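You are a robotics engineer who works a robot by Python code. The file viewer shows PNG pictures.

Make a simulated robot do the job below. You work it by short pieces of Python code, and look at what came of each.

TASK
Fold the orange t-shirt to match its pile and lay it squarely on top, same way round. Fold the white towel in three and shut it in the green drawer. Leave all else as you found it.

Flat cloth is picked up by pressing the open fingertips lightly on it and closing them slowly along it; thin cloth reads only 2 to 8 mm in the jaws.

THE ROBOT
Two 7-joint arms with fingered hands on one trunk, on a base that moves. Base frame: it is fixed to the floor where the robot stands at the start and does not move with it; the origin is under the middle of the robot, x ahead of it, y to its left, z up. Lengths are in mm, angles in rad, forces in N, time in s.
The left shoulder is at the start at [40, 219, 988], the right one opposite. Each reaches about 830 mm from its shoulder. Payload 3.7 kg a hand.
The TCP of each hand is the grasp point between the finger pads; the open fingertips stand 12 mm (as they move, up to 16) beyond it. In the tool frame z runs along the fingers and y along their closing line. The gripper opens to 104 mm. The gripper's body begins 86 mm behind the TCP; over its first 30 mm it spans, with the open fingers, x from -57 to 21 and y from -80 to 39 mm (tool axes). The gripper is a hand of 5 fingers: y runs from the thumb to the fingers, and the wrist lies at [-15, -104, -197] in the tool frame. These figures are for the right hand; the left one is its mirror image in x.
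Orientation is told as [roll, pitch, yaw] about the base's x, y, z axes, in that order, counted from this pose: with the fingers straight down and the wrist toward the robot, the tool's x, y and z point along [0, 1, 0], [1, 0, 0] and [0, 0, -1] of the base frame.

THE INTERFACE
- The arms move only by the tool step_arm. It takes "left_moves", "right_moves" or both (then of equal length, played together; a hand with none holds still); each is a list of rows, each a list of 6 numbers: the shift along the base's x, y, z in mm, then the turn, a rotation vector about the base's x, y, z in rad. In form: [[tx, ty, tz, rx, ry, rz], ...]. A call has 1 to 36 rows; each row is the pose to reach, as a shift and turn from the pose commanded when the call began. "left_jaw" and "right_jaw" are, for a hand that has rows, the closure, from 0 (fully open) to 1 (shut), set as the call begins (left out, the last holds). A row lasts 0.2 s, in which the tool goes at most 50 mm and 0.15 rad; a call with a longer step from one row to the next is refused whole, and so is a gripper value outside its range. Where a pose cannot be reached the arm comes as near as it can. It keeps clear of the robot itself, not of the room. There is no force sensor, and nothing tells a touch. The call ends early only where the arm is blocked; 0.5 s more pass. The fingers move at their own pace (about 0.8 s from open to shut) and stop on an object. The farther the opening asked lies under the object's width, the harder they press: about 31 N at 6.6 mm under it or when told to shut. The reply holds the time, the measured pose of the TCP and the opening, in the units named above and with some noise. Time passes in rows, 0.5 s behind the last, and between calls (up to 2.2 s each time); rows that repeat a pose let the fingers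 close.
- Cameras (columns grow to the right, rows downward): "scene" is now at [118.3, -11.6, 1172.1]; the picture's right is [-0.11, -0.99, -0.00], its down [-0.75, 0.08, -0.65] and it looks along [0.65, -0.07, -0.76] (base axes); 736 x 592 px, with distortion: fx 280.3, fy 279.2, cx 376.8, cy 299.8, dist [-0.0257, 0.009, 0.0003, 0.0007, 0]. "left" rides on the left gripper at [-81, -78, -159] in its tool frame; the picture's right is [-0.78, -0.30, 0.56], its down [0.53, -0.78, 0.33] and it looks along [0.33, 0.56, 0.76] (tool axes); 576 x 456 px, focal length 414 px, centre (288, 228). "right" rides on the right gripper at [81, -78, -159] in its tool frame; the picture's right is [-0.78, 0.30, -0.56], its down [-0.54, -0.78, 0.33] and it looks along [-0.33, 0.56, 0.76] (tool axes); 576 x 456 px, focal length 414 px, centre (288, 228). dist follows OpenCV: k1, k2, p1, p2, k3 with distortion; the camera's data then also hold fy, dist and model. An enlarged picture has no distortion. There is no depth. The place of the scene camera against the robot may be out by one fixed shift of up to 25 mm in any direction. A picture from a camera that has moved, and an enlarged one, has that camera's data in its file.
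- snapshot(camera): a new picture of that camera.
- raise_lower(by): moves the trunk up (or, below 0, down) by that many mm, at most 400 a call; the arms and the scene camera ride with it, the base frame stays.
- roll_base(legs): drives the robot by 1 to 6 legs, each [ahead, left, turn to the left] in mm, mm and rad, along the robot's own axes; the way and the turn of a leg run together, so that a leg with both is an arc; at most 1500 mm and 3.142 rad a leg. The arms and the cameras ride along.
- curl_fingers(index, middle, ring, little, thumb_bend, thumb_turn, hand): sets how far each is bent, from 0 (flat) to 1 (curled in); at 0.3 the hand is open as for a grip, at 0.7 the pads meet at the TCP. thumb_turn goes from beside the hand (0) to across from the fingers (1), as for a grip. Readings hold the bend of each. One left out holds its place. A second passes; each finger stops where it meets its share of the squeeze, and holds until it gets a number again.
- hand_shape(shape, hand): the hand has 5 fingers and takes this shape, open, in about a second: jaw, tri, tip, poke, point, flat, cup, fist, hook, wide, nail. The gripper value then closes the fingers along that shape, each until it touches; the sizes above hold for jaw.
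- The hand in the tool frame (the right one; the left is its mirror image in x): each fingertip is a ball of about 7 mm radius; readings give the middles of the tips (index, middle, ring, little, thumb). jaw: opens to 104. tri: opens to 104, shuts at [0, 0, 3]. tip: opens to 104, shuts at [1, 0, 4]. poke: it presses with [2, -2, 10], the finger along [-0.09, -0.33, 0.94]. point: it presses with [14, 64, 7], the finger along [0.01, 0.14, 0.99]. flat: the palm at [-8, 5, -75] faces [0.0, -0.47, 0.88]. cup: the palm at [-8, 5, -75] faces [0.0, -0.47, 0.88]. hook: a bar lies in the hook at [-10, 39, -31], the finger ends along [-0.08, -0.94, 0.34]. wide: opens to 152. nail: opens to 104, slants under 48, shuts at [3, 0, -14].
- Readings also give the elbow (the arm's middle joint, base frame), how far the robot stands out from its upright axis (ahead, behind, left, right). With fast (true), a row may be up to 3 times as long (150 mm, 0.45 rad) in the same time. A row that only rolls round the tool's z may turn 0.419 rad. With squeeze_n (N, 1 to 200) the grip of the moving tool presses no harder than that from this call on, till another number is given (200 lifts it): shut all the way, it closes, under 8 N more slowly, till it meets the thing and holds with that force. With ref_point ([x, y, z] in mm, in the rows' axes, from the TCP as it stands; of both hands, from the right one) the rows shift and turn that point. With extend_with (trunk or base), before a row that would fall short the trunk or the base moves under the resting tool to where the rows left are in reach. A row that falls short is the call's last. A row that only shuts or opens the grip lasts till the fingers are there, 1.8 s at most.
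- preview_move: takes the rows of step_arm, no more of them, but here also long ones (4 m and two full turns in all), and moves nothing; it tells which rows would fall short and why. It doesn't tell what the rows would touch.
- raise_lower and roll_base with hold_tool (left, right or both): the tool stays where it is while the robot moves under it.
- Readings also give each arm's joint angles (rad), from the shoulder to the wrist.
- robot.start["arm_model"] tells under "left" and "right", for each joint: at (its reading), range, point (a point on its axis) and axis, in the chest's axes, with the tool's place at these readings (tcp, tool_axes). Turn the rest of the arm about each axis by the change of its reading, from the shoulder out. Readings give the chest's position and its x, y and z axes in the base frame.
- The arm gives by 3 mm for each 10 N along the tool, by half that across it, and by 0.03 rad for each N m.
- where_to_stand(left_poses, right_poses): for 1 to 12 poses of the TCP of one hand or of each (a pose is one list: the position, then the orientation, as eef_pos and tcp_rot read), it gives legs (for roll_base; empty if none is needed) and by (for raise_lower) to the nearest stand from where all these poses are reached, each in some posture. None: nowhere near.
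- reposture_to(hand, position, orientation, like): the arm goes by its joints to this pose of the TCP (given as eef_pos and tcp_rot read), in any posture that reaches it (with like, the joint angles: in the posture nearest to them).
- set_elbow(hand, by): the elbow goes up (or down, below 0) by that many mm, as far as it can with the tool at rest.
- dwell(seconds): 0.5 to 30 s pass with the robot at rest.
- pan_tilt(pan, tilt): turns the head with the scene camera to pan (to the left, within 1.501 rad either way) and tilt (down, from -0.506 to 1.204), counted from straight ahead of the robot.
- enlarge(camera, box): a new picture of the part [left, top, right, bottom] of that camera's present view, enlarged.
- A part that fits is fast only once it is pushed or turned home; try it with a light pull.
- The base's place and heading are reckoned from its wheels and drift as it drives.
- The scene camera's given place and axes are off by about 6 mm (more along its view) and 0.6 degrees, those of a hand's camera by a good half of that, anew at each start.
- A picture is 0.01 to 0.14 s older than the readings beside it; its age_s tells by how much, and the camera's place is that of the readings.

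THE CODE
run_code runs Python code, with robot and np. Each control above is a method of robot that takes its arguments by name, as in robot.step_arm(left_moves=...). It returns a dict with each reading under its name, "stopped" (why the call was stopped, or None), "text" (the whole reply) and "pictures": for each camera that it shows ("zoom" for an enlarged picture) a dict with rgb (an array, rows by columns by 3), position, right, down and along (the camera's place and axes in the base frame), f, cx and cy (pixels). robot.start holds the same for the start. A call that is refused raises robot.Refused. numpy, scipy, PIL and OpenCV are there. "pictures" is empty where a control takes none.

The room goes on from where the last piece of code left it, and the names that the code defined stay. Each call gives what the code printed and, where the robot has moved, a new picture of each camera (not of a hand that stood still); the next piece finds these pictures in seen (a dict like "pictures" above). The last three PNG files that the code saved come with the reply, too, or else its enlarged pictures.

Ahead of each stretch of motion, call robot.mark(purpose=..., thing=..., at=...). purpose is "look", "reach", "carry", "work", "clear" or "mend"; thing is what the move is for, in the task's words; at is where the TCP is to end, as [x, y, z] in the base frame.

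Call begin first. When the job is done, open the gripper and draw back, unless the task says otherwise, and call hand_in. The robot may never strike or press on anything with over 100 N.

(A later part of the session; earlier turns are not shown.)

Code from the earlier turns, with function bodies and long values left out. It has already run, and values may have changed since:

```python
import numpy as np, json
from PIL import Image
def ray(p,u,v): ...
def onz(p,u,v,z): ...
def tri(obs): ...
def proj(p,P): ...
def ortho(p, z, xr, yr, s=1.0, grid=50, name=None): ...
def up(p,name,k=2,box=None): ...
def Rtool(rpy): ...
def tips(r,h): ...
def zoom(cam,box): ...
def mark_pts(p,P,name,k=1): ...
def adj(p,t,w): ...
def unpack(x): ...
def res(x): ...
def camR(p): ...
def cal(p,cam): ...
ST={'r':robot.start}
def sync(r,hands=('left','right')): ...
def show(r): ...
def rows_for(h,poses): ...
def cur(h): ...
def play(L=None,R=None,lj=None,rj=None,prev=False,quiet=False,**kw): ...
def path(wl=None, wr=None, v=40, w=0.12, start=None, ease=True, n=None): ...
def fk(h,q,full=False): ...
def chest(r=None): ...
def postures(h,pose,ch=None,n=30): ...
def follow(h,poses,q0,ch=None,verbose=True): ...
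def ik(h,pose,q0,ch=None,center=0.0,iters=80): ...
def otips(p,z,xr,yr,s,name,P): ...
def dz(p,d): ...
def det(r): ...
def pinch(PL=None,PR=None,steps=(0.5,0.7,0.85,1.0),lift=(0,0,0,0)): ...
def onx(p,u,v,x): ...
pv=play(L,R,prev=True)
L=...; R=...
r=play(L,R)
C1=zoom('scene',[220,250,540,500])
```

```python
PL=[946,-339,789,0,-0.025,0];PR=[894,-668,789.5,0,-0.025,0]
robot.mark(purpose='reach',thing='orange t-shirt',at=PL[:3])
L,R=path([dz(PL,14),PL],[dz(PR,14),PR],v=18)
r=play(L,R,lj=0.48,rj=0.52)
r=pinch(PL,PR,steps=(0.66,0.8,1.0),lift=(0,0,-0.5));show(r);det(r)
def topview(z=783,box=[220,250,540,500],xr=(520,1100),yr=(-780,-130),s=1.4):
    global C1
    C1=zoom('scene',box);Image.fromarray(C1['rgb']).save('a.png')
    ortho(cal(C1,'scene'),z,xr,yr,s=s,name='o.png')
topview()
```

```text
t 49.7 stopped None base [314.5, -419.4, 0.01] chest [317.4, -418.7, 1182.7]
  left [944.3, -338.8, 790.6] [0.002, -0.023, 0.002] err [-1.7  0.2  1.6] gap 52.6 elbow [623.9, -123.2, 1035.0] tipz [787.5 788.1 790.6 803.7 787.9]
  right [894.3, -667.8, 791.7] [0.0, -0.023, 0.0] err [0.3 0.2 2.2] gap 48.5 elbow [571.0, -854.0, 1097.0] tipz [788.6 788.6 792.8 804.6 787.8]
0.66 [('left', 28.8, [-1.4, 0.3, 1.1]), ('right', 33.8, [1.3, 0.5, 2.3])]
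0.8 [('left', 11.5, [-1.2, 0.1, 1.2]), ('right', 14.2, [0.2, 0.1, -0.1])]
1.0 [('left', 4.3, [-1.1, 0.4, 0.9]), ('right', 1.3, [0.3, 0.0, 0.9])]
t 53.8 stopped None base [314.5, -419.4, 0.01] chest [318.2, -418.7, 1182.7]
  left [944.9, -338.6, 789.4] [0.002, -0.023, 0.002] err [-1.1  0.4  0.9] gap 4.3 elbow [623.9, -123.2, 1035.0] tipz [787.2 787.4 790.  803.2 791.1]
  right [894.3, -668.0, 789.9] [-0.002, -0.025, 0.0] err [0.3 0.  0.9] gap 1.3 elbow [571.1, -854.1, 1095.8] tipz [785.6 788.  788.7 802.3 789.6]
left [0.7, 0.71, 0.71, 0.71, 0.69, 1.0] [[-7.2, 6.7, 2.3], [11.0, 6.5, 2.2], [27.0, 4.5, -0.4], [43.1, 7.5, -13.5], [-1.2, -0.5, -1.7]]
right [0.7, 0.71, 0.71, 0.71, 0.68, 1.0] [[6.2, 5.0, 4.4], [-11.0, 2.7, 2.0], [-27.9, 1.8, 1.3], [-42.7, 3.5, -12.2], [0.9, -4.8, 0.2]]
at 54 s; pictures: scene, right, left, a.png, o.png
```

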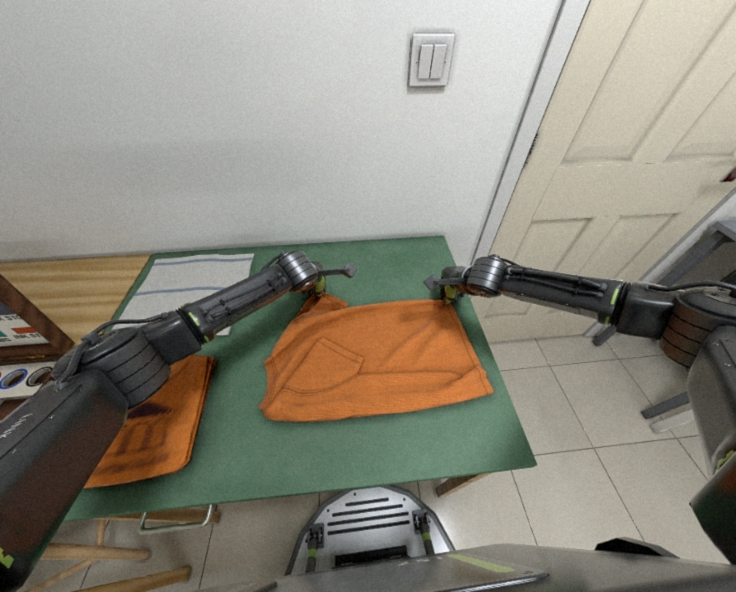

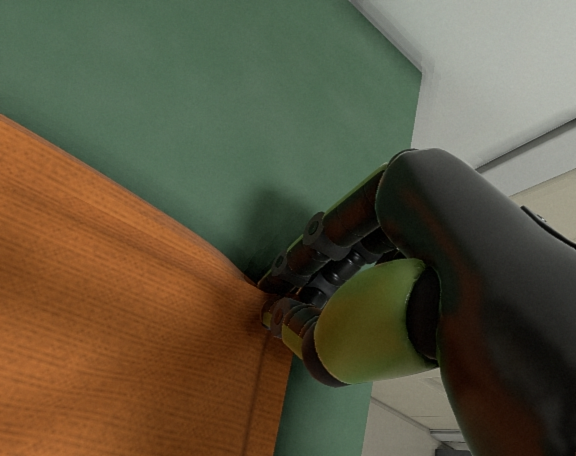

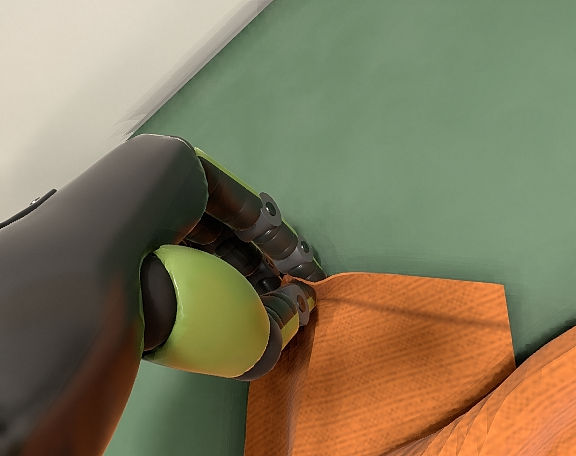

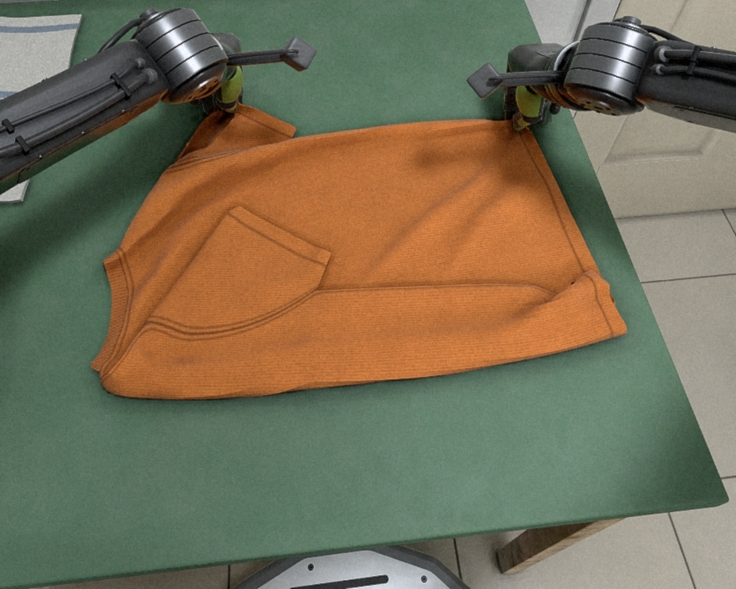

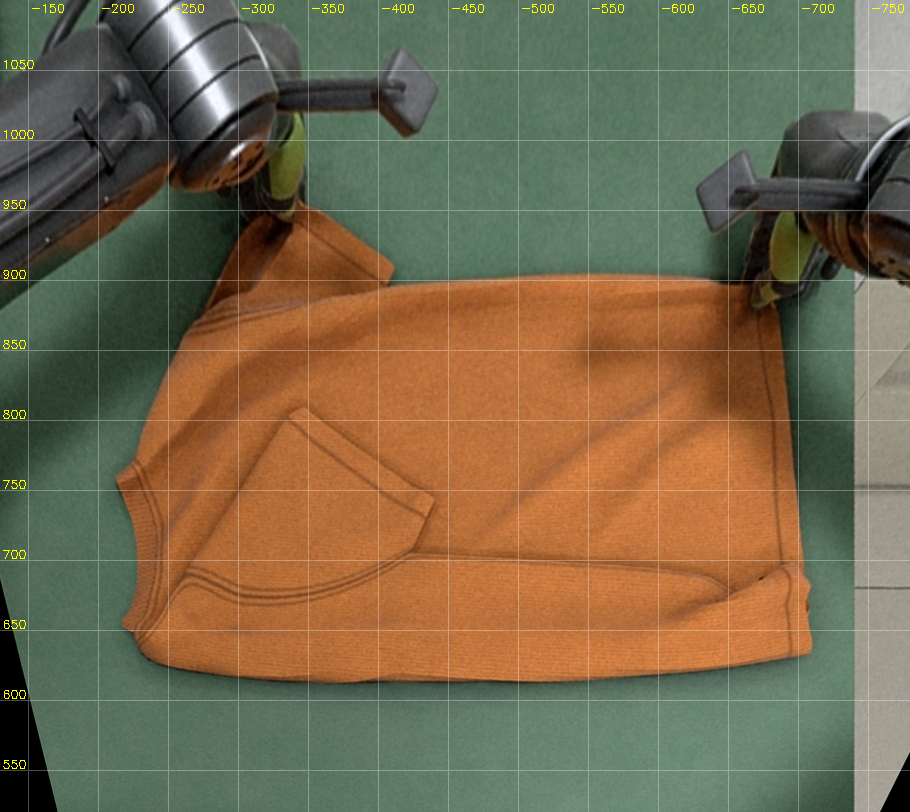

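```python
robot.mark(purpose='work',thing='orange t-shirt',at=[668,-338,802])
L,R=path([[958,-335,812,0,-0.04,0],[950,-335,850,0,-0.08,0]],[[893,-670,806,0,-0.04,0],[886,-673,825,0,-0.08,0]],v=20)
r=play(L,R);det(r)
topview();D1=zoom('right',[170,200,390,390]);Image.fromarray(D1['rgb']).save('b.png')
```

```text
t 55.8 stopped None base [314.5, -419.4, 0.01] chest [318.3, -418.9, 1181.7]
  left [949.5, -335.5, 850.6] [0.0, -0.079, 0.0] err [-0.5 -0.5  0.6] gap 0.0 elbow [629.0, -102.9, 1057.0] tipz [846.8 846.9 850.6 863.6 852.4]
  right [886.7, -673.6, 825.3] [0.005, -0.079, -0.002] err [ 0.7 -0.6  0.3] gap 0.0 elbow [555.2, -873.0, 1108.2] tipz [820.5 822.7 823.6 836.9 823.1]
left [0.7, 0.7, 0.72, 0.72, 0.73, 1.0] [[-5.6, 7.1, 4.4], [10.8, 5.4, 4.1], [28.2, 0.2, 0.0], [43.2, 1.2, -12.9], [-0.6, 1.9, -1.7]]
right [0.65, 0.72, 0.72, 0.72, 0.71, 1.0] [[6.8, 6.3, 5.3], [-8.3, 0.3, 2.6], [-28.5, -1.1, 1.5], [-42.9, 1.9, -11.7], [3.1, -5.4, 1.8]]
at 56 s; pictures: scene, right, left, a.png, o.png, b.png
```

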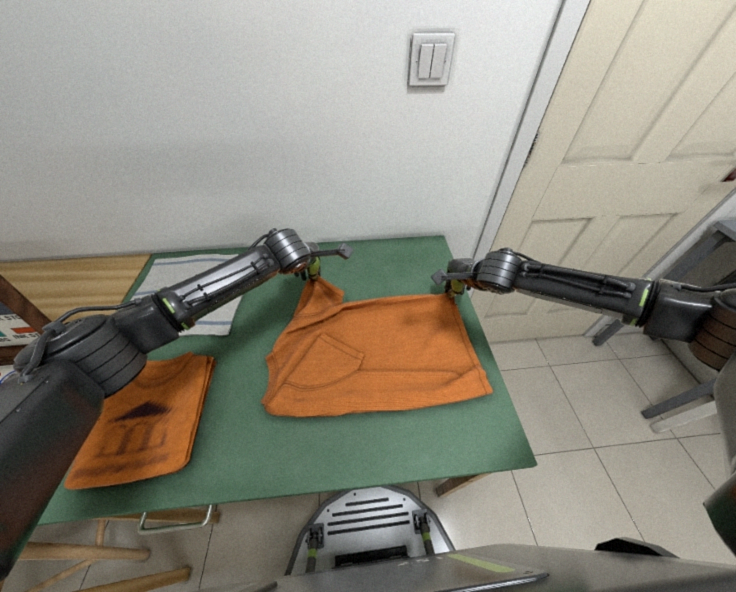

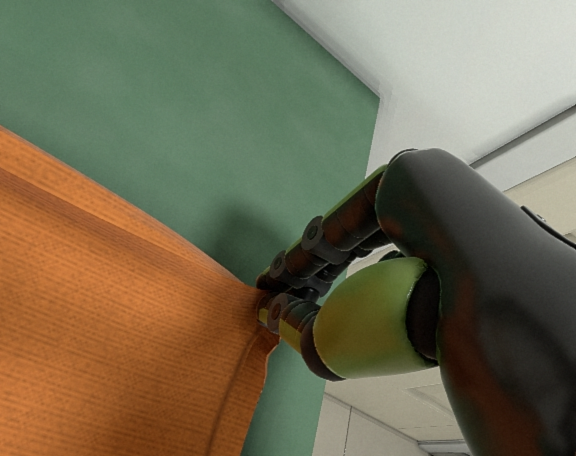

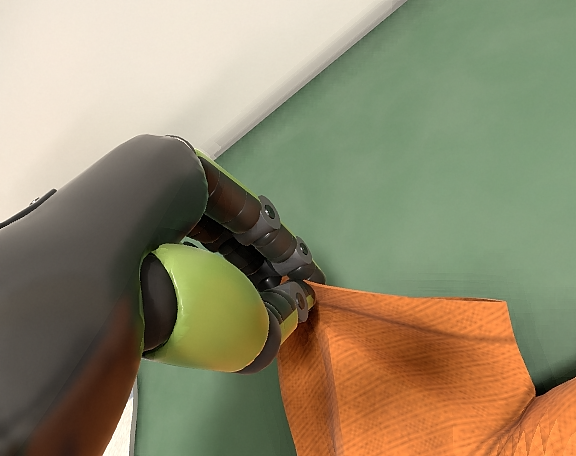

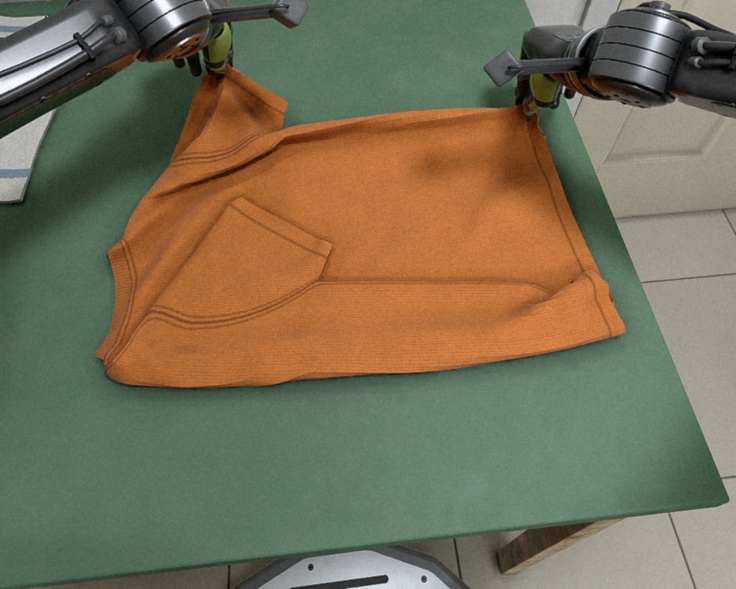

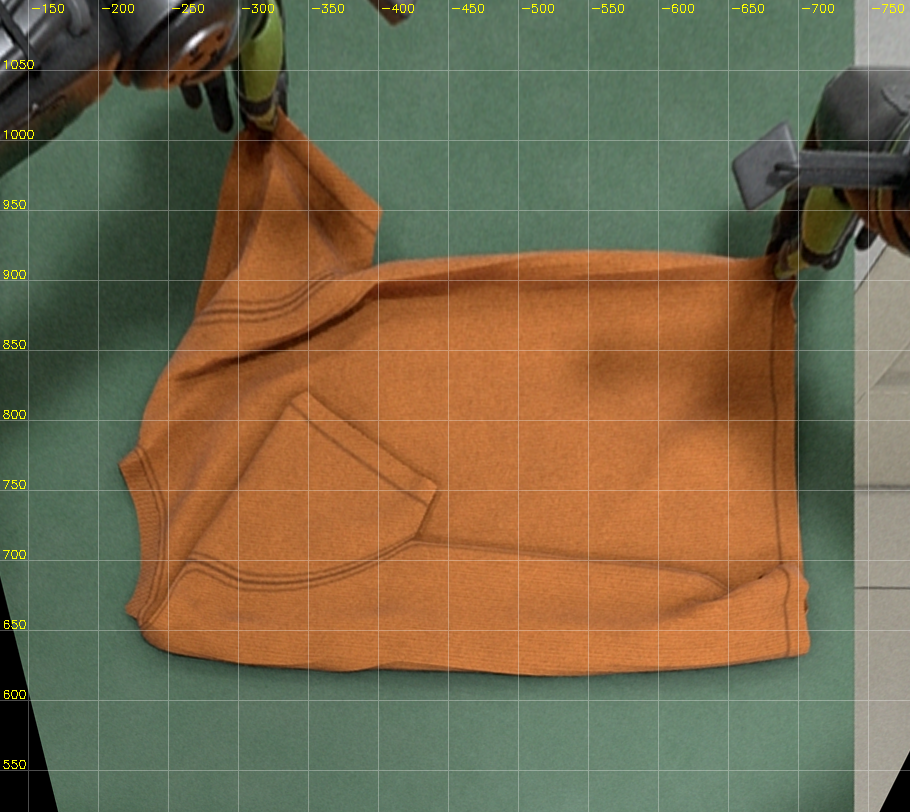

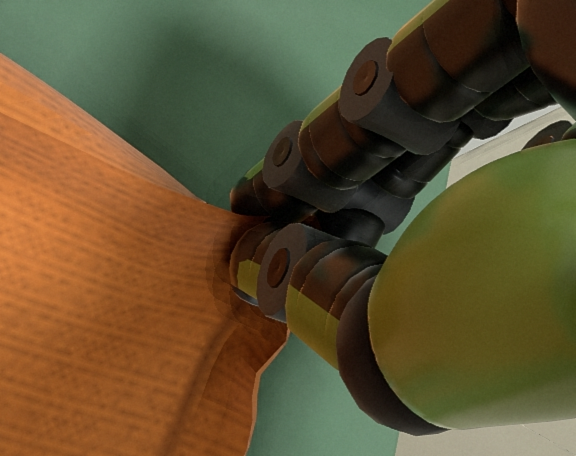

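```python
wl=[[890,-336,913,0,-0.15,0],[815,-337,935,0,-0.22,0],[735,-338,905,0,-0.3,-0.05],[680,-338,848,0,-0.42,-0.1],[657,-338,810,0,-0.5,-0.1]]
wr=[[852,-677,838,0,-0.18,0],[822,-679,842,0,-0.3,0],[795,-680,832,0,-0.4,0],[778,-680,818,0,-0.48,0],[770,-680,808,0,-0.5,0]]
L,R=path(wl,wr,v=28)
pv=play(L,R,prev=True)
if 'every row' in pv['text']:
    r=play(L,R);det(r);topview(786)
```

```text
every row is in reach
left fingertips at the last pose, as now bent (base frame): [[663.0, -345.0, 811.0], [664.0, -328.0, 811.0], [659.0, -310.0, 811.0], [656.0, -295.0, 824.0], [657.0, -338.0, 813.0]]
right fingertips at the last pose, as now bent (base frame): [[779.0, -673.0, 808.0], [772.0, -688.0, 806.0], [770.0, -708.0, 807.0], [766.0, -723.0, 820.0], [767.0, -677.0, 804.0]]
t 60.1 stopped None base [314.5, -419.4, 0.01] chest [316.0, -418.7, 1181.5]
  left [656.8, -337.8, 811.5] [-0.002, -0.503, -0.096] err [-0.2  0.2  1.5] gap 0.0 elbow [512.2, -16.0, 976.0] tipz [811.1 810.5 811.5 823.3 813.9]
  right [770.0, -679.8, 808.4] [0.007, -0.497, -0.003] err [0.  0.2 0.4] gap 0.0 elbow [459.0, -918.2, 1076.0] tipz [806.8 806.2 805.9 819.3 804.3]
left [0.7, 0.7, 0.72, 0.72, 0.73, 1.0] [[-5.6, 7.1, 4.4], [10.8, 5.4, 4.1], [28.2, 0.2, 0.0], [43.2, 1.2, -12.9], [-0.6, 1.9, -1.7]]
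right [0.66, 0.72, 0.72, 0.72, 0.71, 1.0] [[6.8, 6.3, 5.3], [-8.3, 0.3, 2.6], [-26.9, -1.4, 1.9], [-42.9, 1.9, -11.7], [3.1, -5.4, 1.8]]
at 60 s; pictures: scene, right, left, a.png, o.png
```

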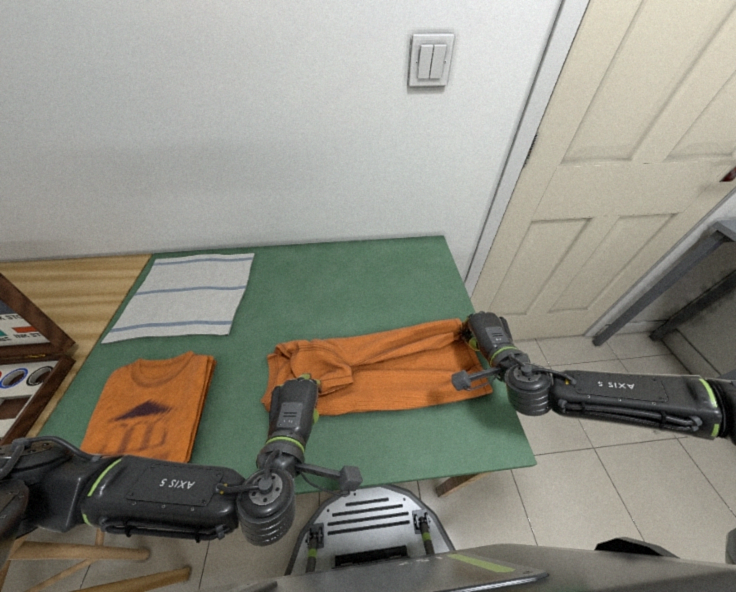

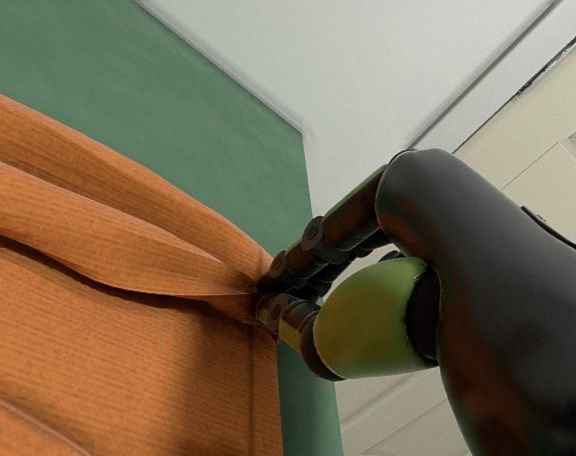

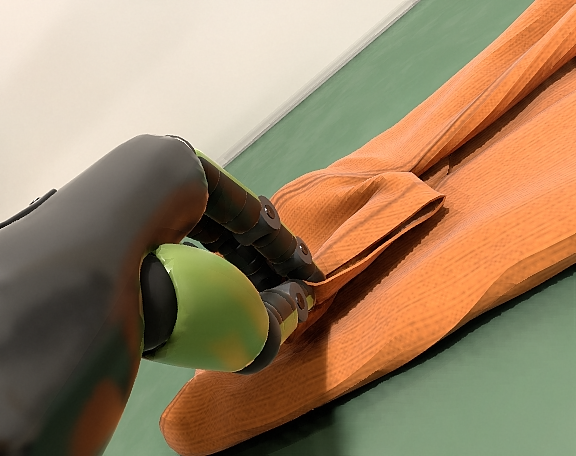

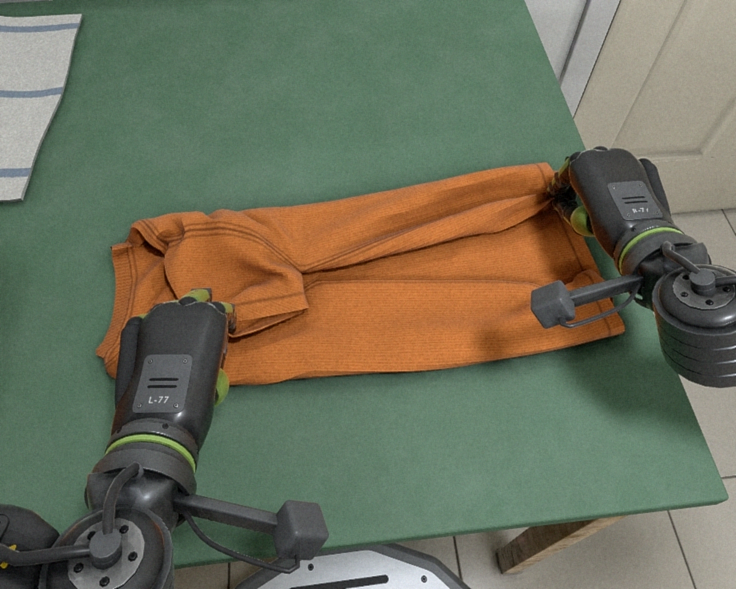

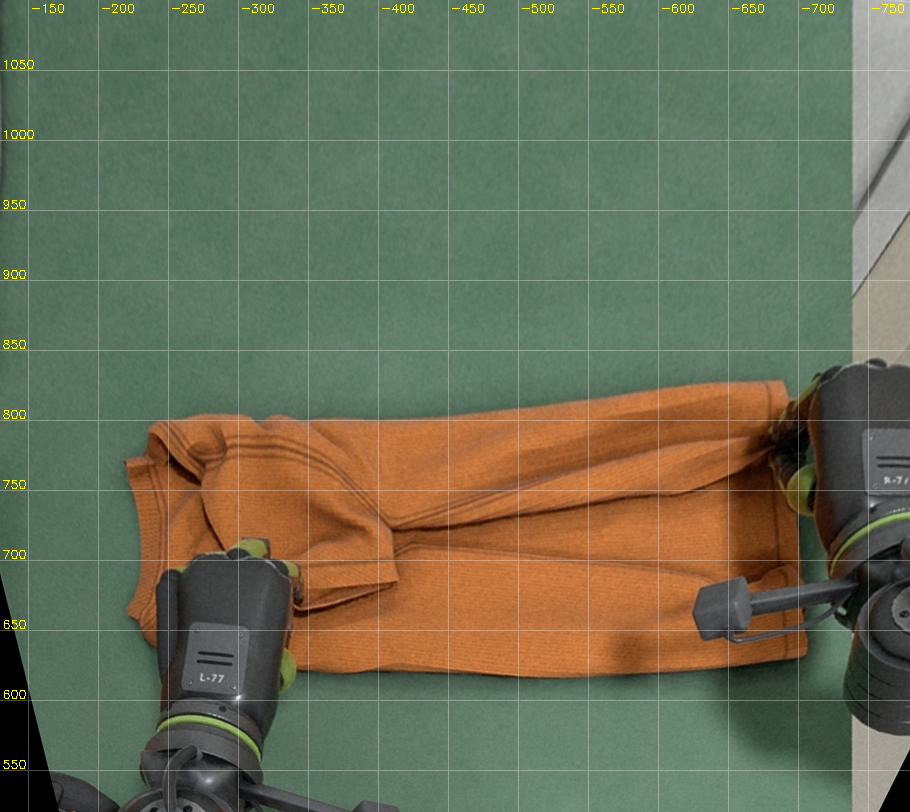

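```python
L,R=path([[647,-334,806,0,-0.5,-0.1]],[[767,-681,802,0,-0.5,0]],v=8)
r=play(L,R,quiet=True)
robot.mark(purpose='clear',thing='orange t-shirt',at=[650,-334,850])
r=play([[647,-334,808,0,-0.5,-0.1],[647,-334,812,0,-0.48,-0.1],[647,-334,818,0,-0.45,-0.1]],[[767,-682,804,0,-0.5,0],[765,-683,808,0,-0.48,0],[763,-684,814,0,-0.45,0]],lj=0.62,rj=0.62)
det(r);D1=zoom('right',[150,180,400,400]);D2=zoom('left',[230,160,480,380])
wl=[[650,-345,850,0,-0.35,-0.25],[660,-470,880,0,-0.15,-0.9],[660,-640,870,0,-0.025,-1.5]]
wr=[[765,-690,850,0,-0.35,0.15],[780,-705,875,0,-0.15,0.9],[795,-700,870,0,-0.025,1.6]]
L,R=path(wl,wr,v=40,w=0.14)
pv=play(L,R,prev=True);print(len(L))
```

```text
t 62.3 stopped None base [314.5, -419.4, 0.01] chest [315.9, -418.7, 1181.6]
  left [646.0, -333.5, 819.5] [0.0, -0.452, -0.098] err [-1.   0.5  1.5] gap 40.6 elbow [514.0, -12.0, 981.0] tipz [827.7 827.6 832.1 842.9 805. ]
  right [763.8, -684.0, 814.4] [0.007, -0.45, -0.003] err [0.8 0.  0.4] gap 38.7 elbow [453.9, -923.0, 1085.9] tipz [822.5 822.  824.9 838.1 799.7]
left [0.55, 0.55, 0.55, 0.55, 0.54, 1.0] [[-6.0, 27.7, 4.3], [10.5, 27.0, 4.1], [27.1, 27.1, -0.9], [41.8, 28.8, -12.0], [-0.9, -28.2, 2.4]]
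right [0.54, 0.55, 0.55, 0.55, 0.56, 1.0] [[6.3, 27.1, 4.1], [-11.3, 26.2, 4.1], [-27.8, 27.0, 1.2], [-42.0, 28.6, -12.8], [-0.6, -28.3, 2.7]]
every row is in reach
left fingertips at the last pose, as now bent (base frame): [[655.0, -667.0, 868.0], [672.0, -666.0, 868.0], [688.0, -665.0, 872.0], [703.0, -665.0, 884.0], [657.0, -612.0, 868.0]]
right fingertips at the last pose, as now bent (base frame): [[788.0, -673.0, 867.0], [805.0, -673.0, 867.0], [822.0, -672.0, 870.0], [836.0, -670.0, 883.0], [796.0, -728.0, 867.0]]
14
at 62 s; pictures: scene, right, left, 083_zoom.png, 084_zoom.png
```

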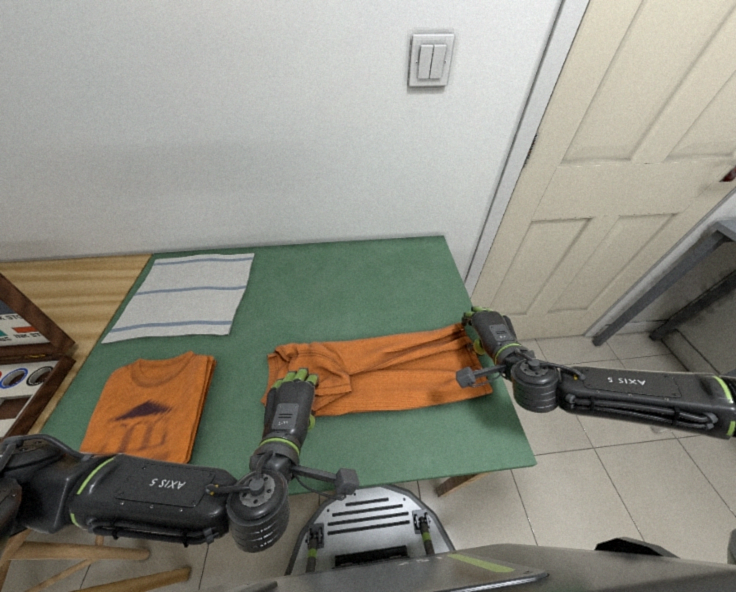

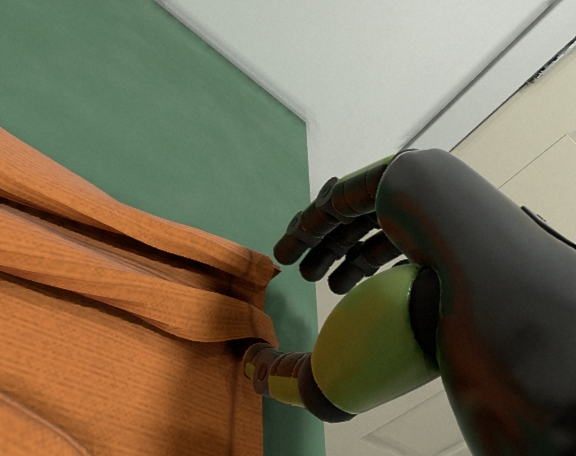

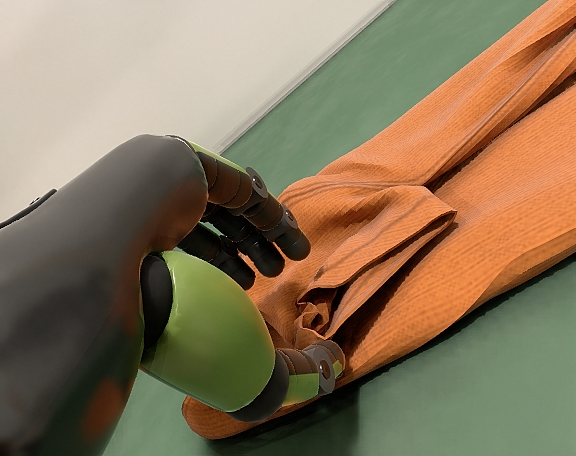

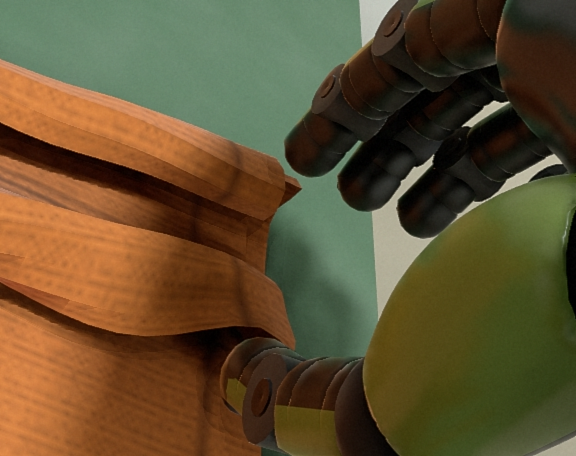

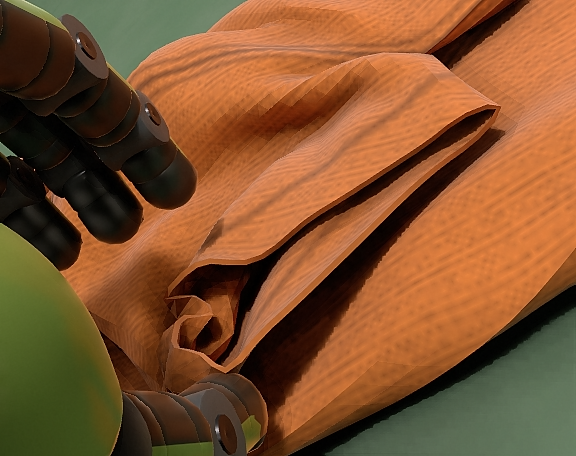

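```python
robot.mark(purpose='reach',thing='orange t-shirt',at=[660,-690,792])
r=play(L,R)
print(r['left_joint angles'],r['right_joint angles'])
topview(786,xr=(540,900))
Image.fromarray(np.vstack([ortho(cal(robot.snapshot(camera=k)['pictures'][k],k),785,(580,880),(-780,-380),s=1.8) for k in('left','right')])).save('b.png')
```

```text
t 65.8 stopped None base [314.5, -419.4, 0.01] chest [317.9, -420.3, 1182.0]
  left [659.5, -640.3, 871.0] [0.0, -0.024, -1.501] err [-0.5 -0.3  1. ] gap 41.0 elbow [659.9, -238.0, 1111.0] tipz [867.4 867.5 872.6 883.7 867.9]
  right [795.4, -699.8, 870.5] [0.002, -0.028, 1.599] err [0.4 0.2 0.5] gap 39.4 elbow [544.0, -892.1, 1156.1] tipz [867.2 867.1 870.  884.  867. ]
[1.353, -0.07, -1.717, 1.532, 1.243, -0.768, 0.178] [1.452, 1.0, -1.775, 1.363, 2.279, -1.114, -1.497]
at 66 s; pictures: scene, right, left, a.png, o.png, b.png
```

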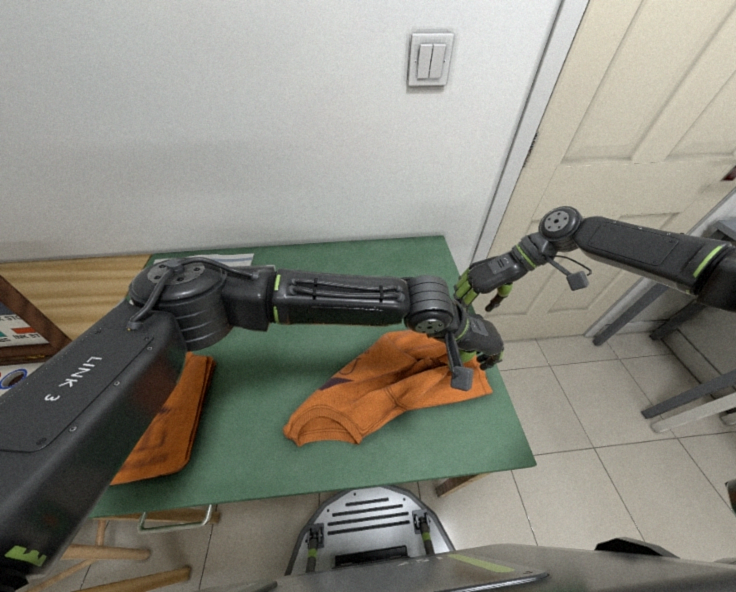

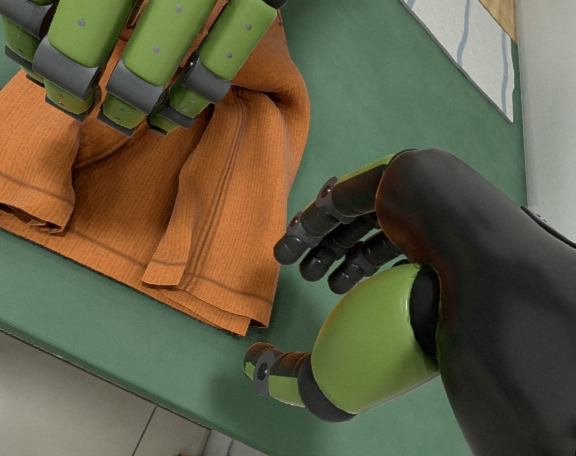

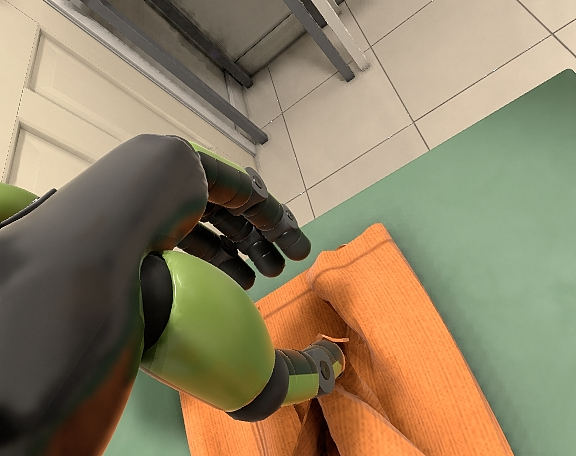

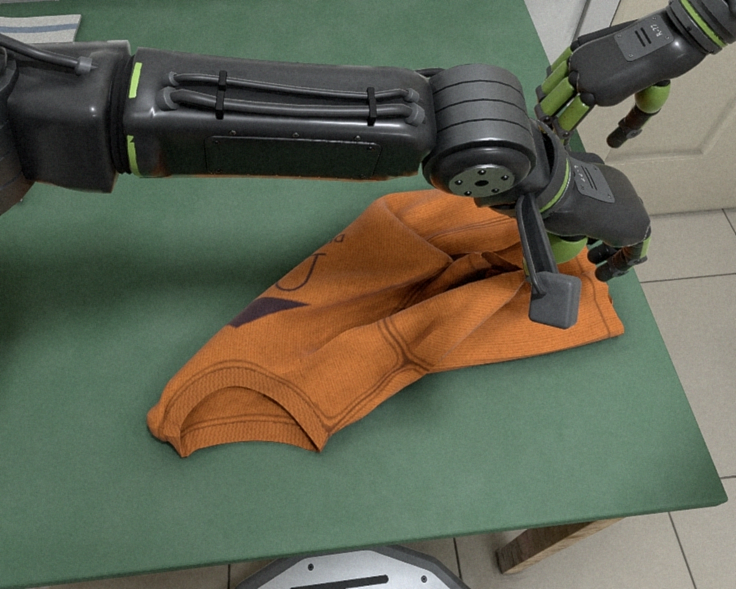

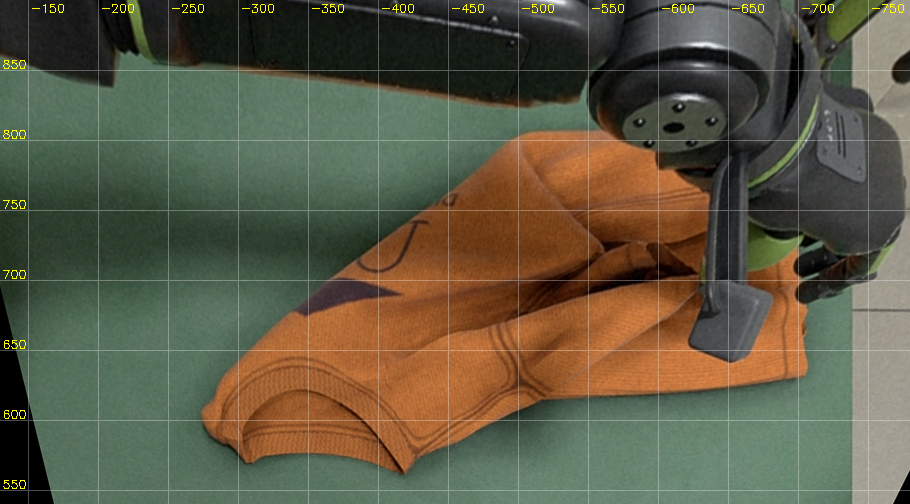

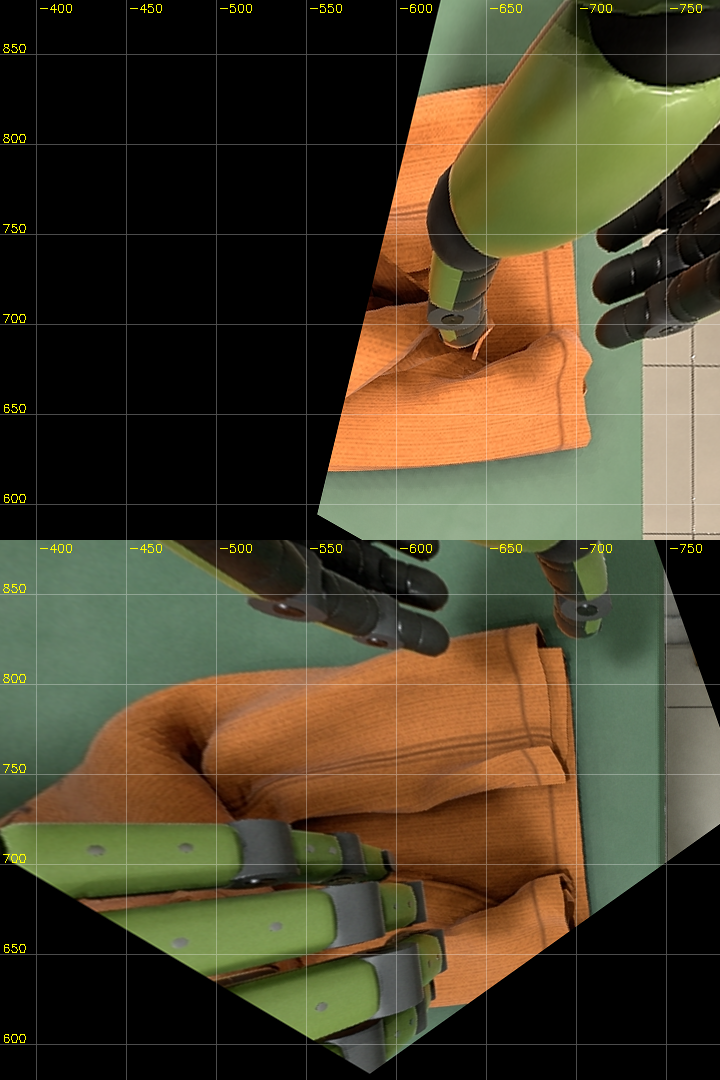

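```python
D1=zoom('left',[240,280,440,450]);D2=zoom('right',[0,0,330,260]);D3=zoom('scene',[370,310,510,430])
det(ST['r'])
```

```text
left [0.55, 0.55, 0.55, 0.55, 0.54, 1.0] [[-6.0, 27.7, 4.3], [10.5, 27.0, 4.1], [27.1, 27.1, -0.9], [41.8, 28.8, -12.0], [-0.9, -28.2, 2.4]]
right [0.54, 0.55, 0.54, 0.55, 0.55, 1.0] [[6.3, 27.1, 4.1], [-11.3, 26.2, 4.1], [-27.8, 27.0, 1.2], [-42.0, 28.6, -12.8], [-0.6, -28.3, 2.7]]
at 66 s; pictures: 092_zoom.png, 093_zoom.png, 094_zoom.png
```

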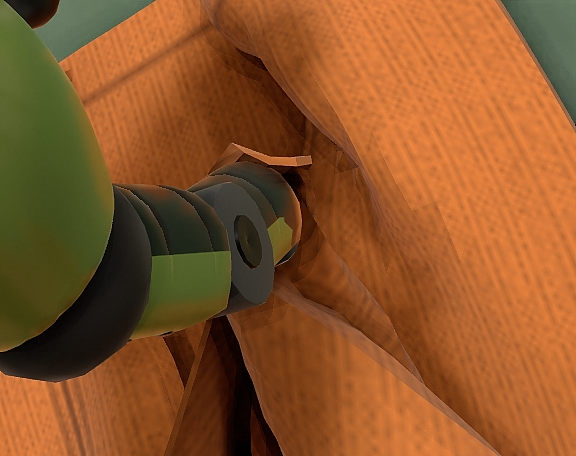

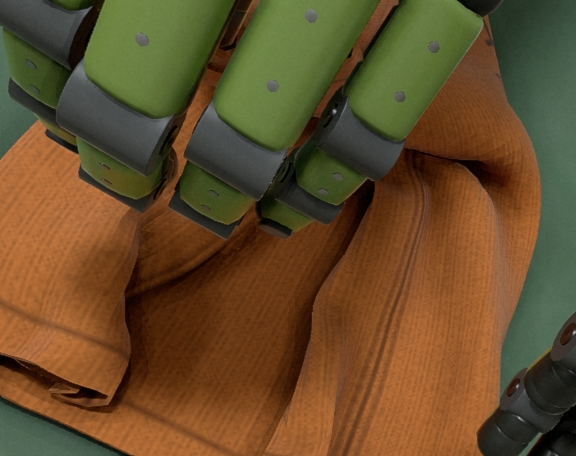

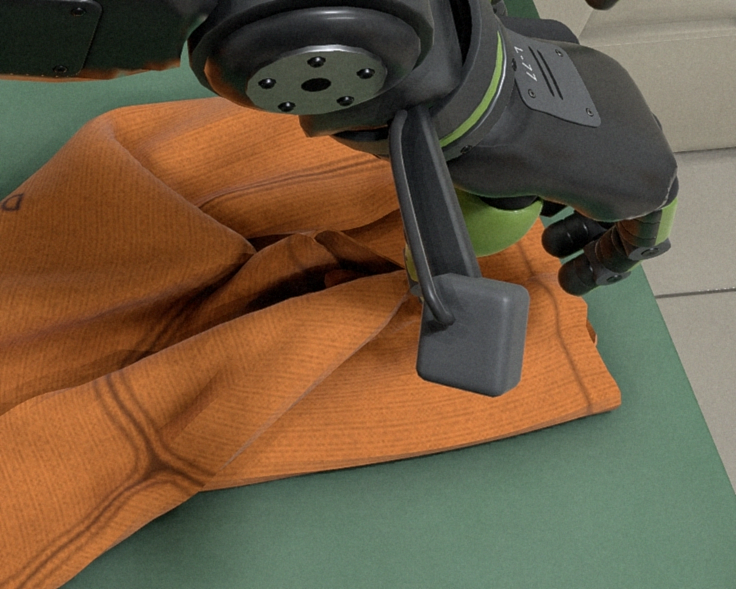

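```python
robot.mark(purpose='mend',thing='orange t-shirt',at=[1000,-322,815])
wl=[[705,-585,940,0,-0.025,-1.25],[805,-505,990,0,-0.025,-0.85],[920,-410,940,0,-0.025,-0.45],[985,-345,860,0,-0.025,-0.15]]
L,_=path(wl,None,v=32)
pv=play(L,None,prev=True)
if 'every row' in pv['text']:
    r=play(L,None);topview(784)
```

```text
every row is in reach
left fingertips at the last pose, as now bent (base frame): [[1010.0, -355.0, 858.0], [1012.0, -338.0, 858.0], [1015.0, -322.0, 862.0], [1018.0, -308.0, 874.0], [956.0, -341.0, 858.0]]
t 70.8 stopped None base [314.5, -419.4, 0.01] chest [318.3, -419.4, 1182.5]
  left [984.3, -344.1, 861.7] [0.0, -0.023, -0.149] err [-0.7  0.9  1.7] gap 37.8 elbow [652.9, -127.0, 1105.9] tipz [858.  858.2 863.2 874.4 856.7]
  right [795.3, -700.3, 870.3] [0.002, -0.028, 1.597] err [ 0.3 -0.3  0.3] gap 39.4 elbow [543.1, -891.8, 1156.9] tipz [867.  866.9 869.8 883.8 866.8]
at 71 s; pictures: scene, left, a.png, o.png
```

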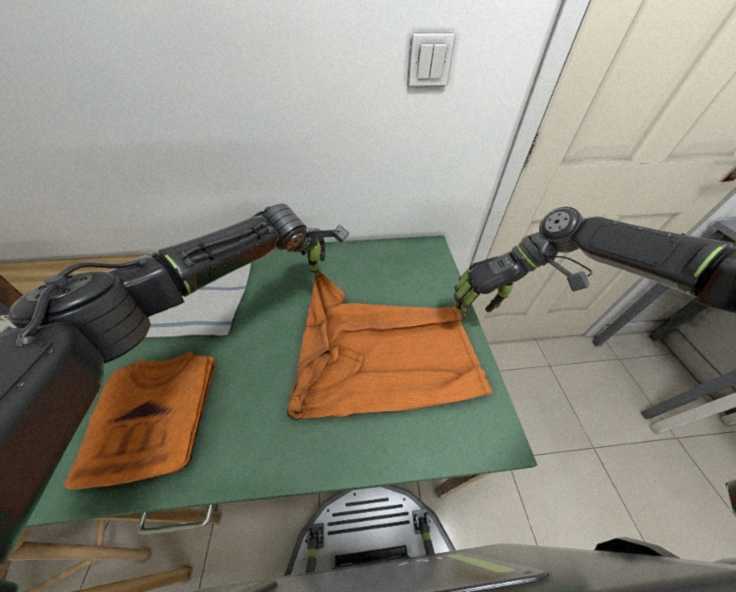

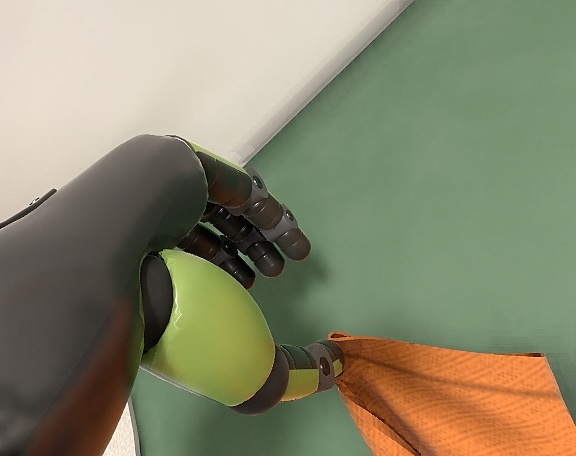

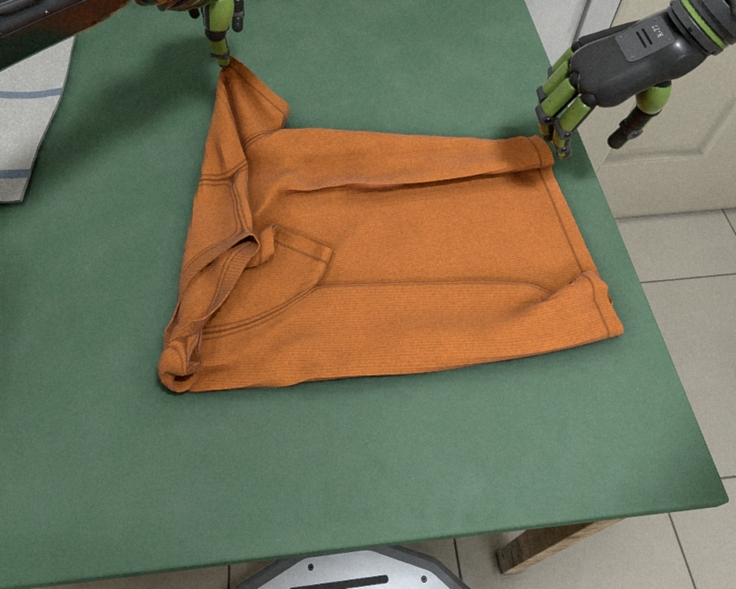

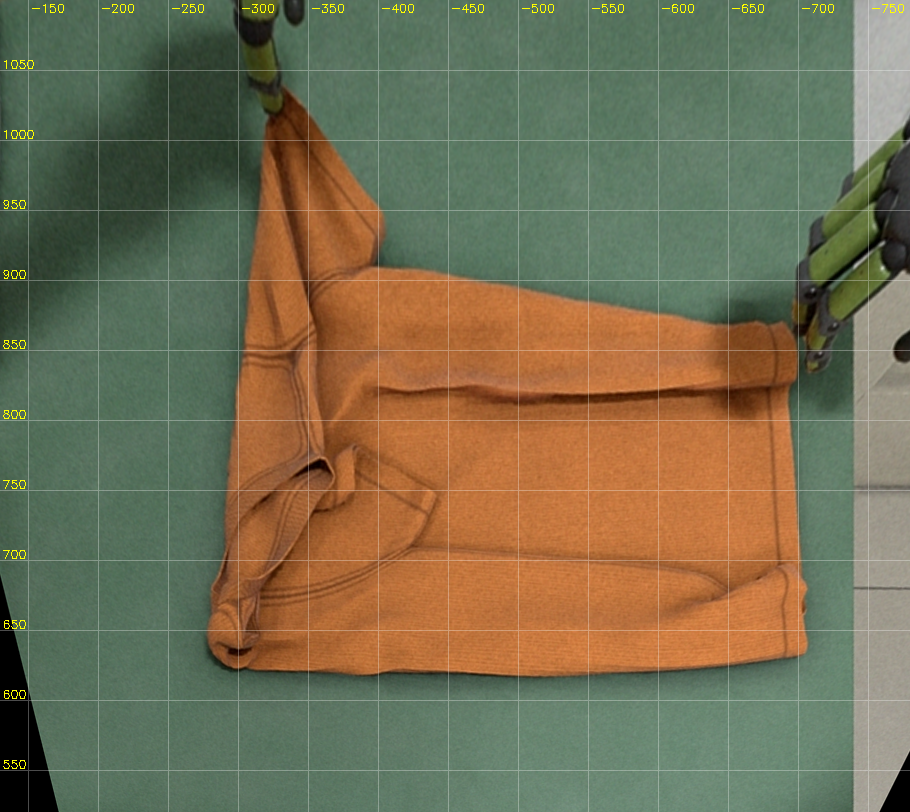

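```python
D1=zoom('left',[290,305,410,415]);D2=zoom('scene',[288,245,348,300]);D3=zoom('scene',[265,300,385,430])
```

```text
at 71 s; pictures: 099_zoom.png, 100_zoom.png, 101_zoom.png
```

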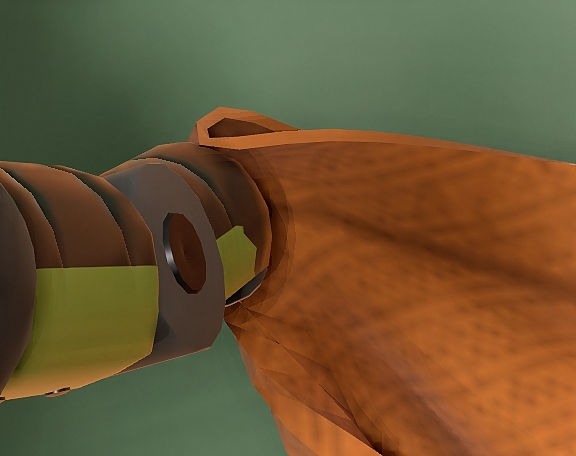

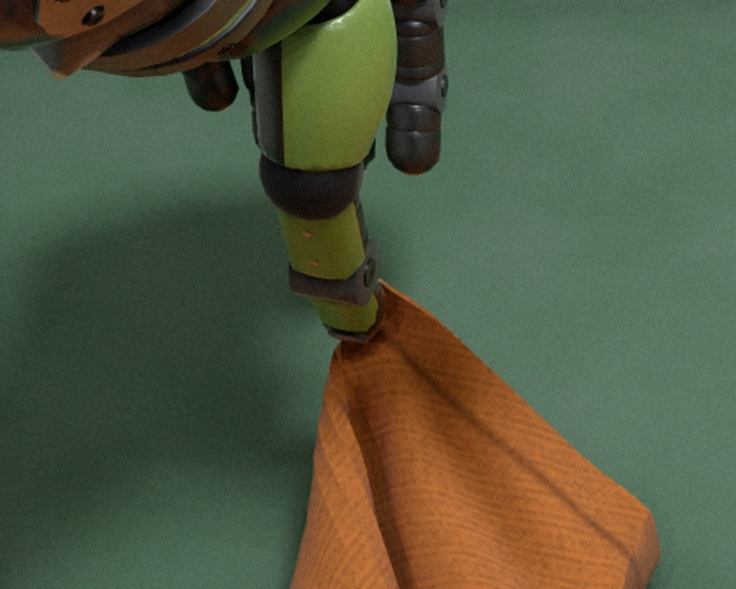

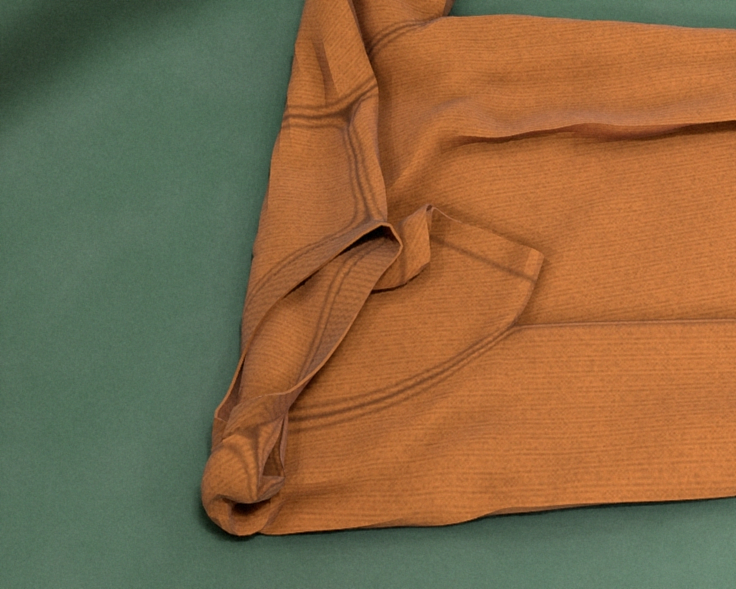

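```python
robot.mark(purpose='mend',thing='orange t-shirt',at=[795,-352,800])
_,R=path(None,[[785,-560,885,0,-0.1,1.4],[775,-420,865,0,-0.2,1.2]],v=40)
pv=play(None,R,prev=True)
if 'every row' in pv['text']:
    r=play(None,R);topview(784)
    F1=robot.snapshot(camera='right')['pictures']['right'];up(F1,'b.png',2)
```

```text
every row is in reach
right fingertips at the last pose, as now bent (base frame): [[779.0, -392.0, 867.0], [795.0, -399.0, 867.0], [811.0, -405.0, 870.0], [824.0, -411.0, 883.0], [765.0, -445.0, 857.0]]
t 73.9 stopped None base [314.5, -419.4, 0.01] chest [318.7, -418.2, 1181.3]
  left [984.3, -343.9, 861.7] [0.0, -0.02, -0.15] err [-0.7  1.1  1.7] gap 40.2 elbow [655.0, -126.9, 1111.0] tipz [858.  858.1 863.1 874.3 858.8]
  right [776.2, -420.3, 865.9] [0.0, -0.199, 1.194] err [ 1.2 -0.3  0.9] gap 39.4 elbow [638.0, -782.9, 1199.9] tipz [867.2 867.1 870.1 884.1 857.7]
at 74 s; pictures: scene, right, a.png, o.png, b.png
```

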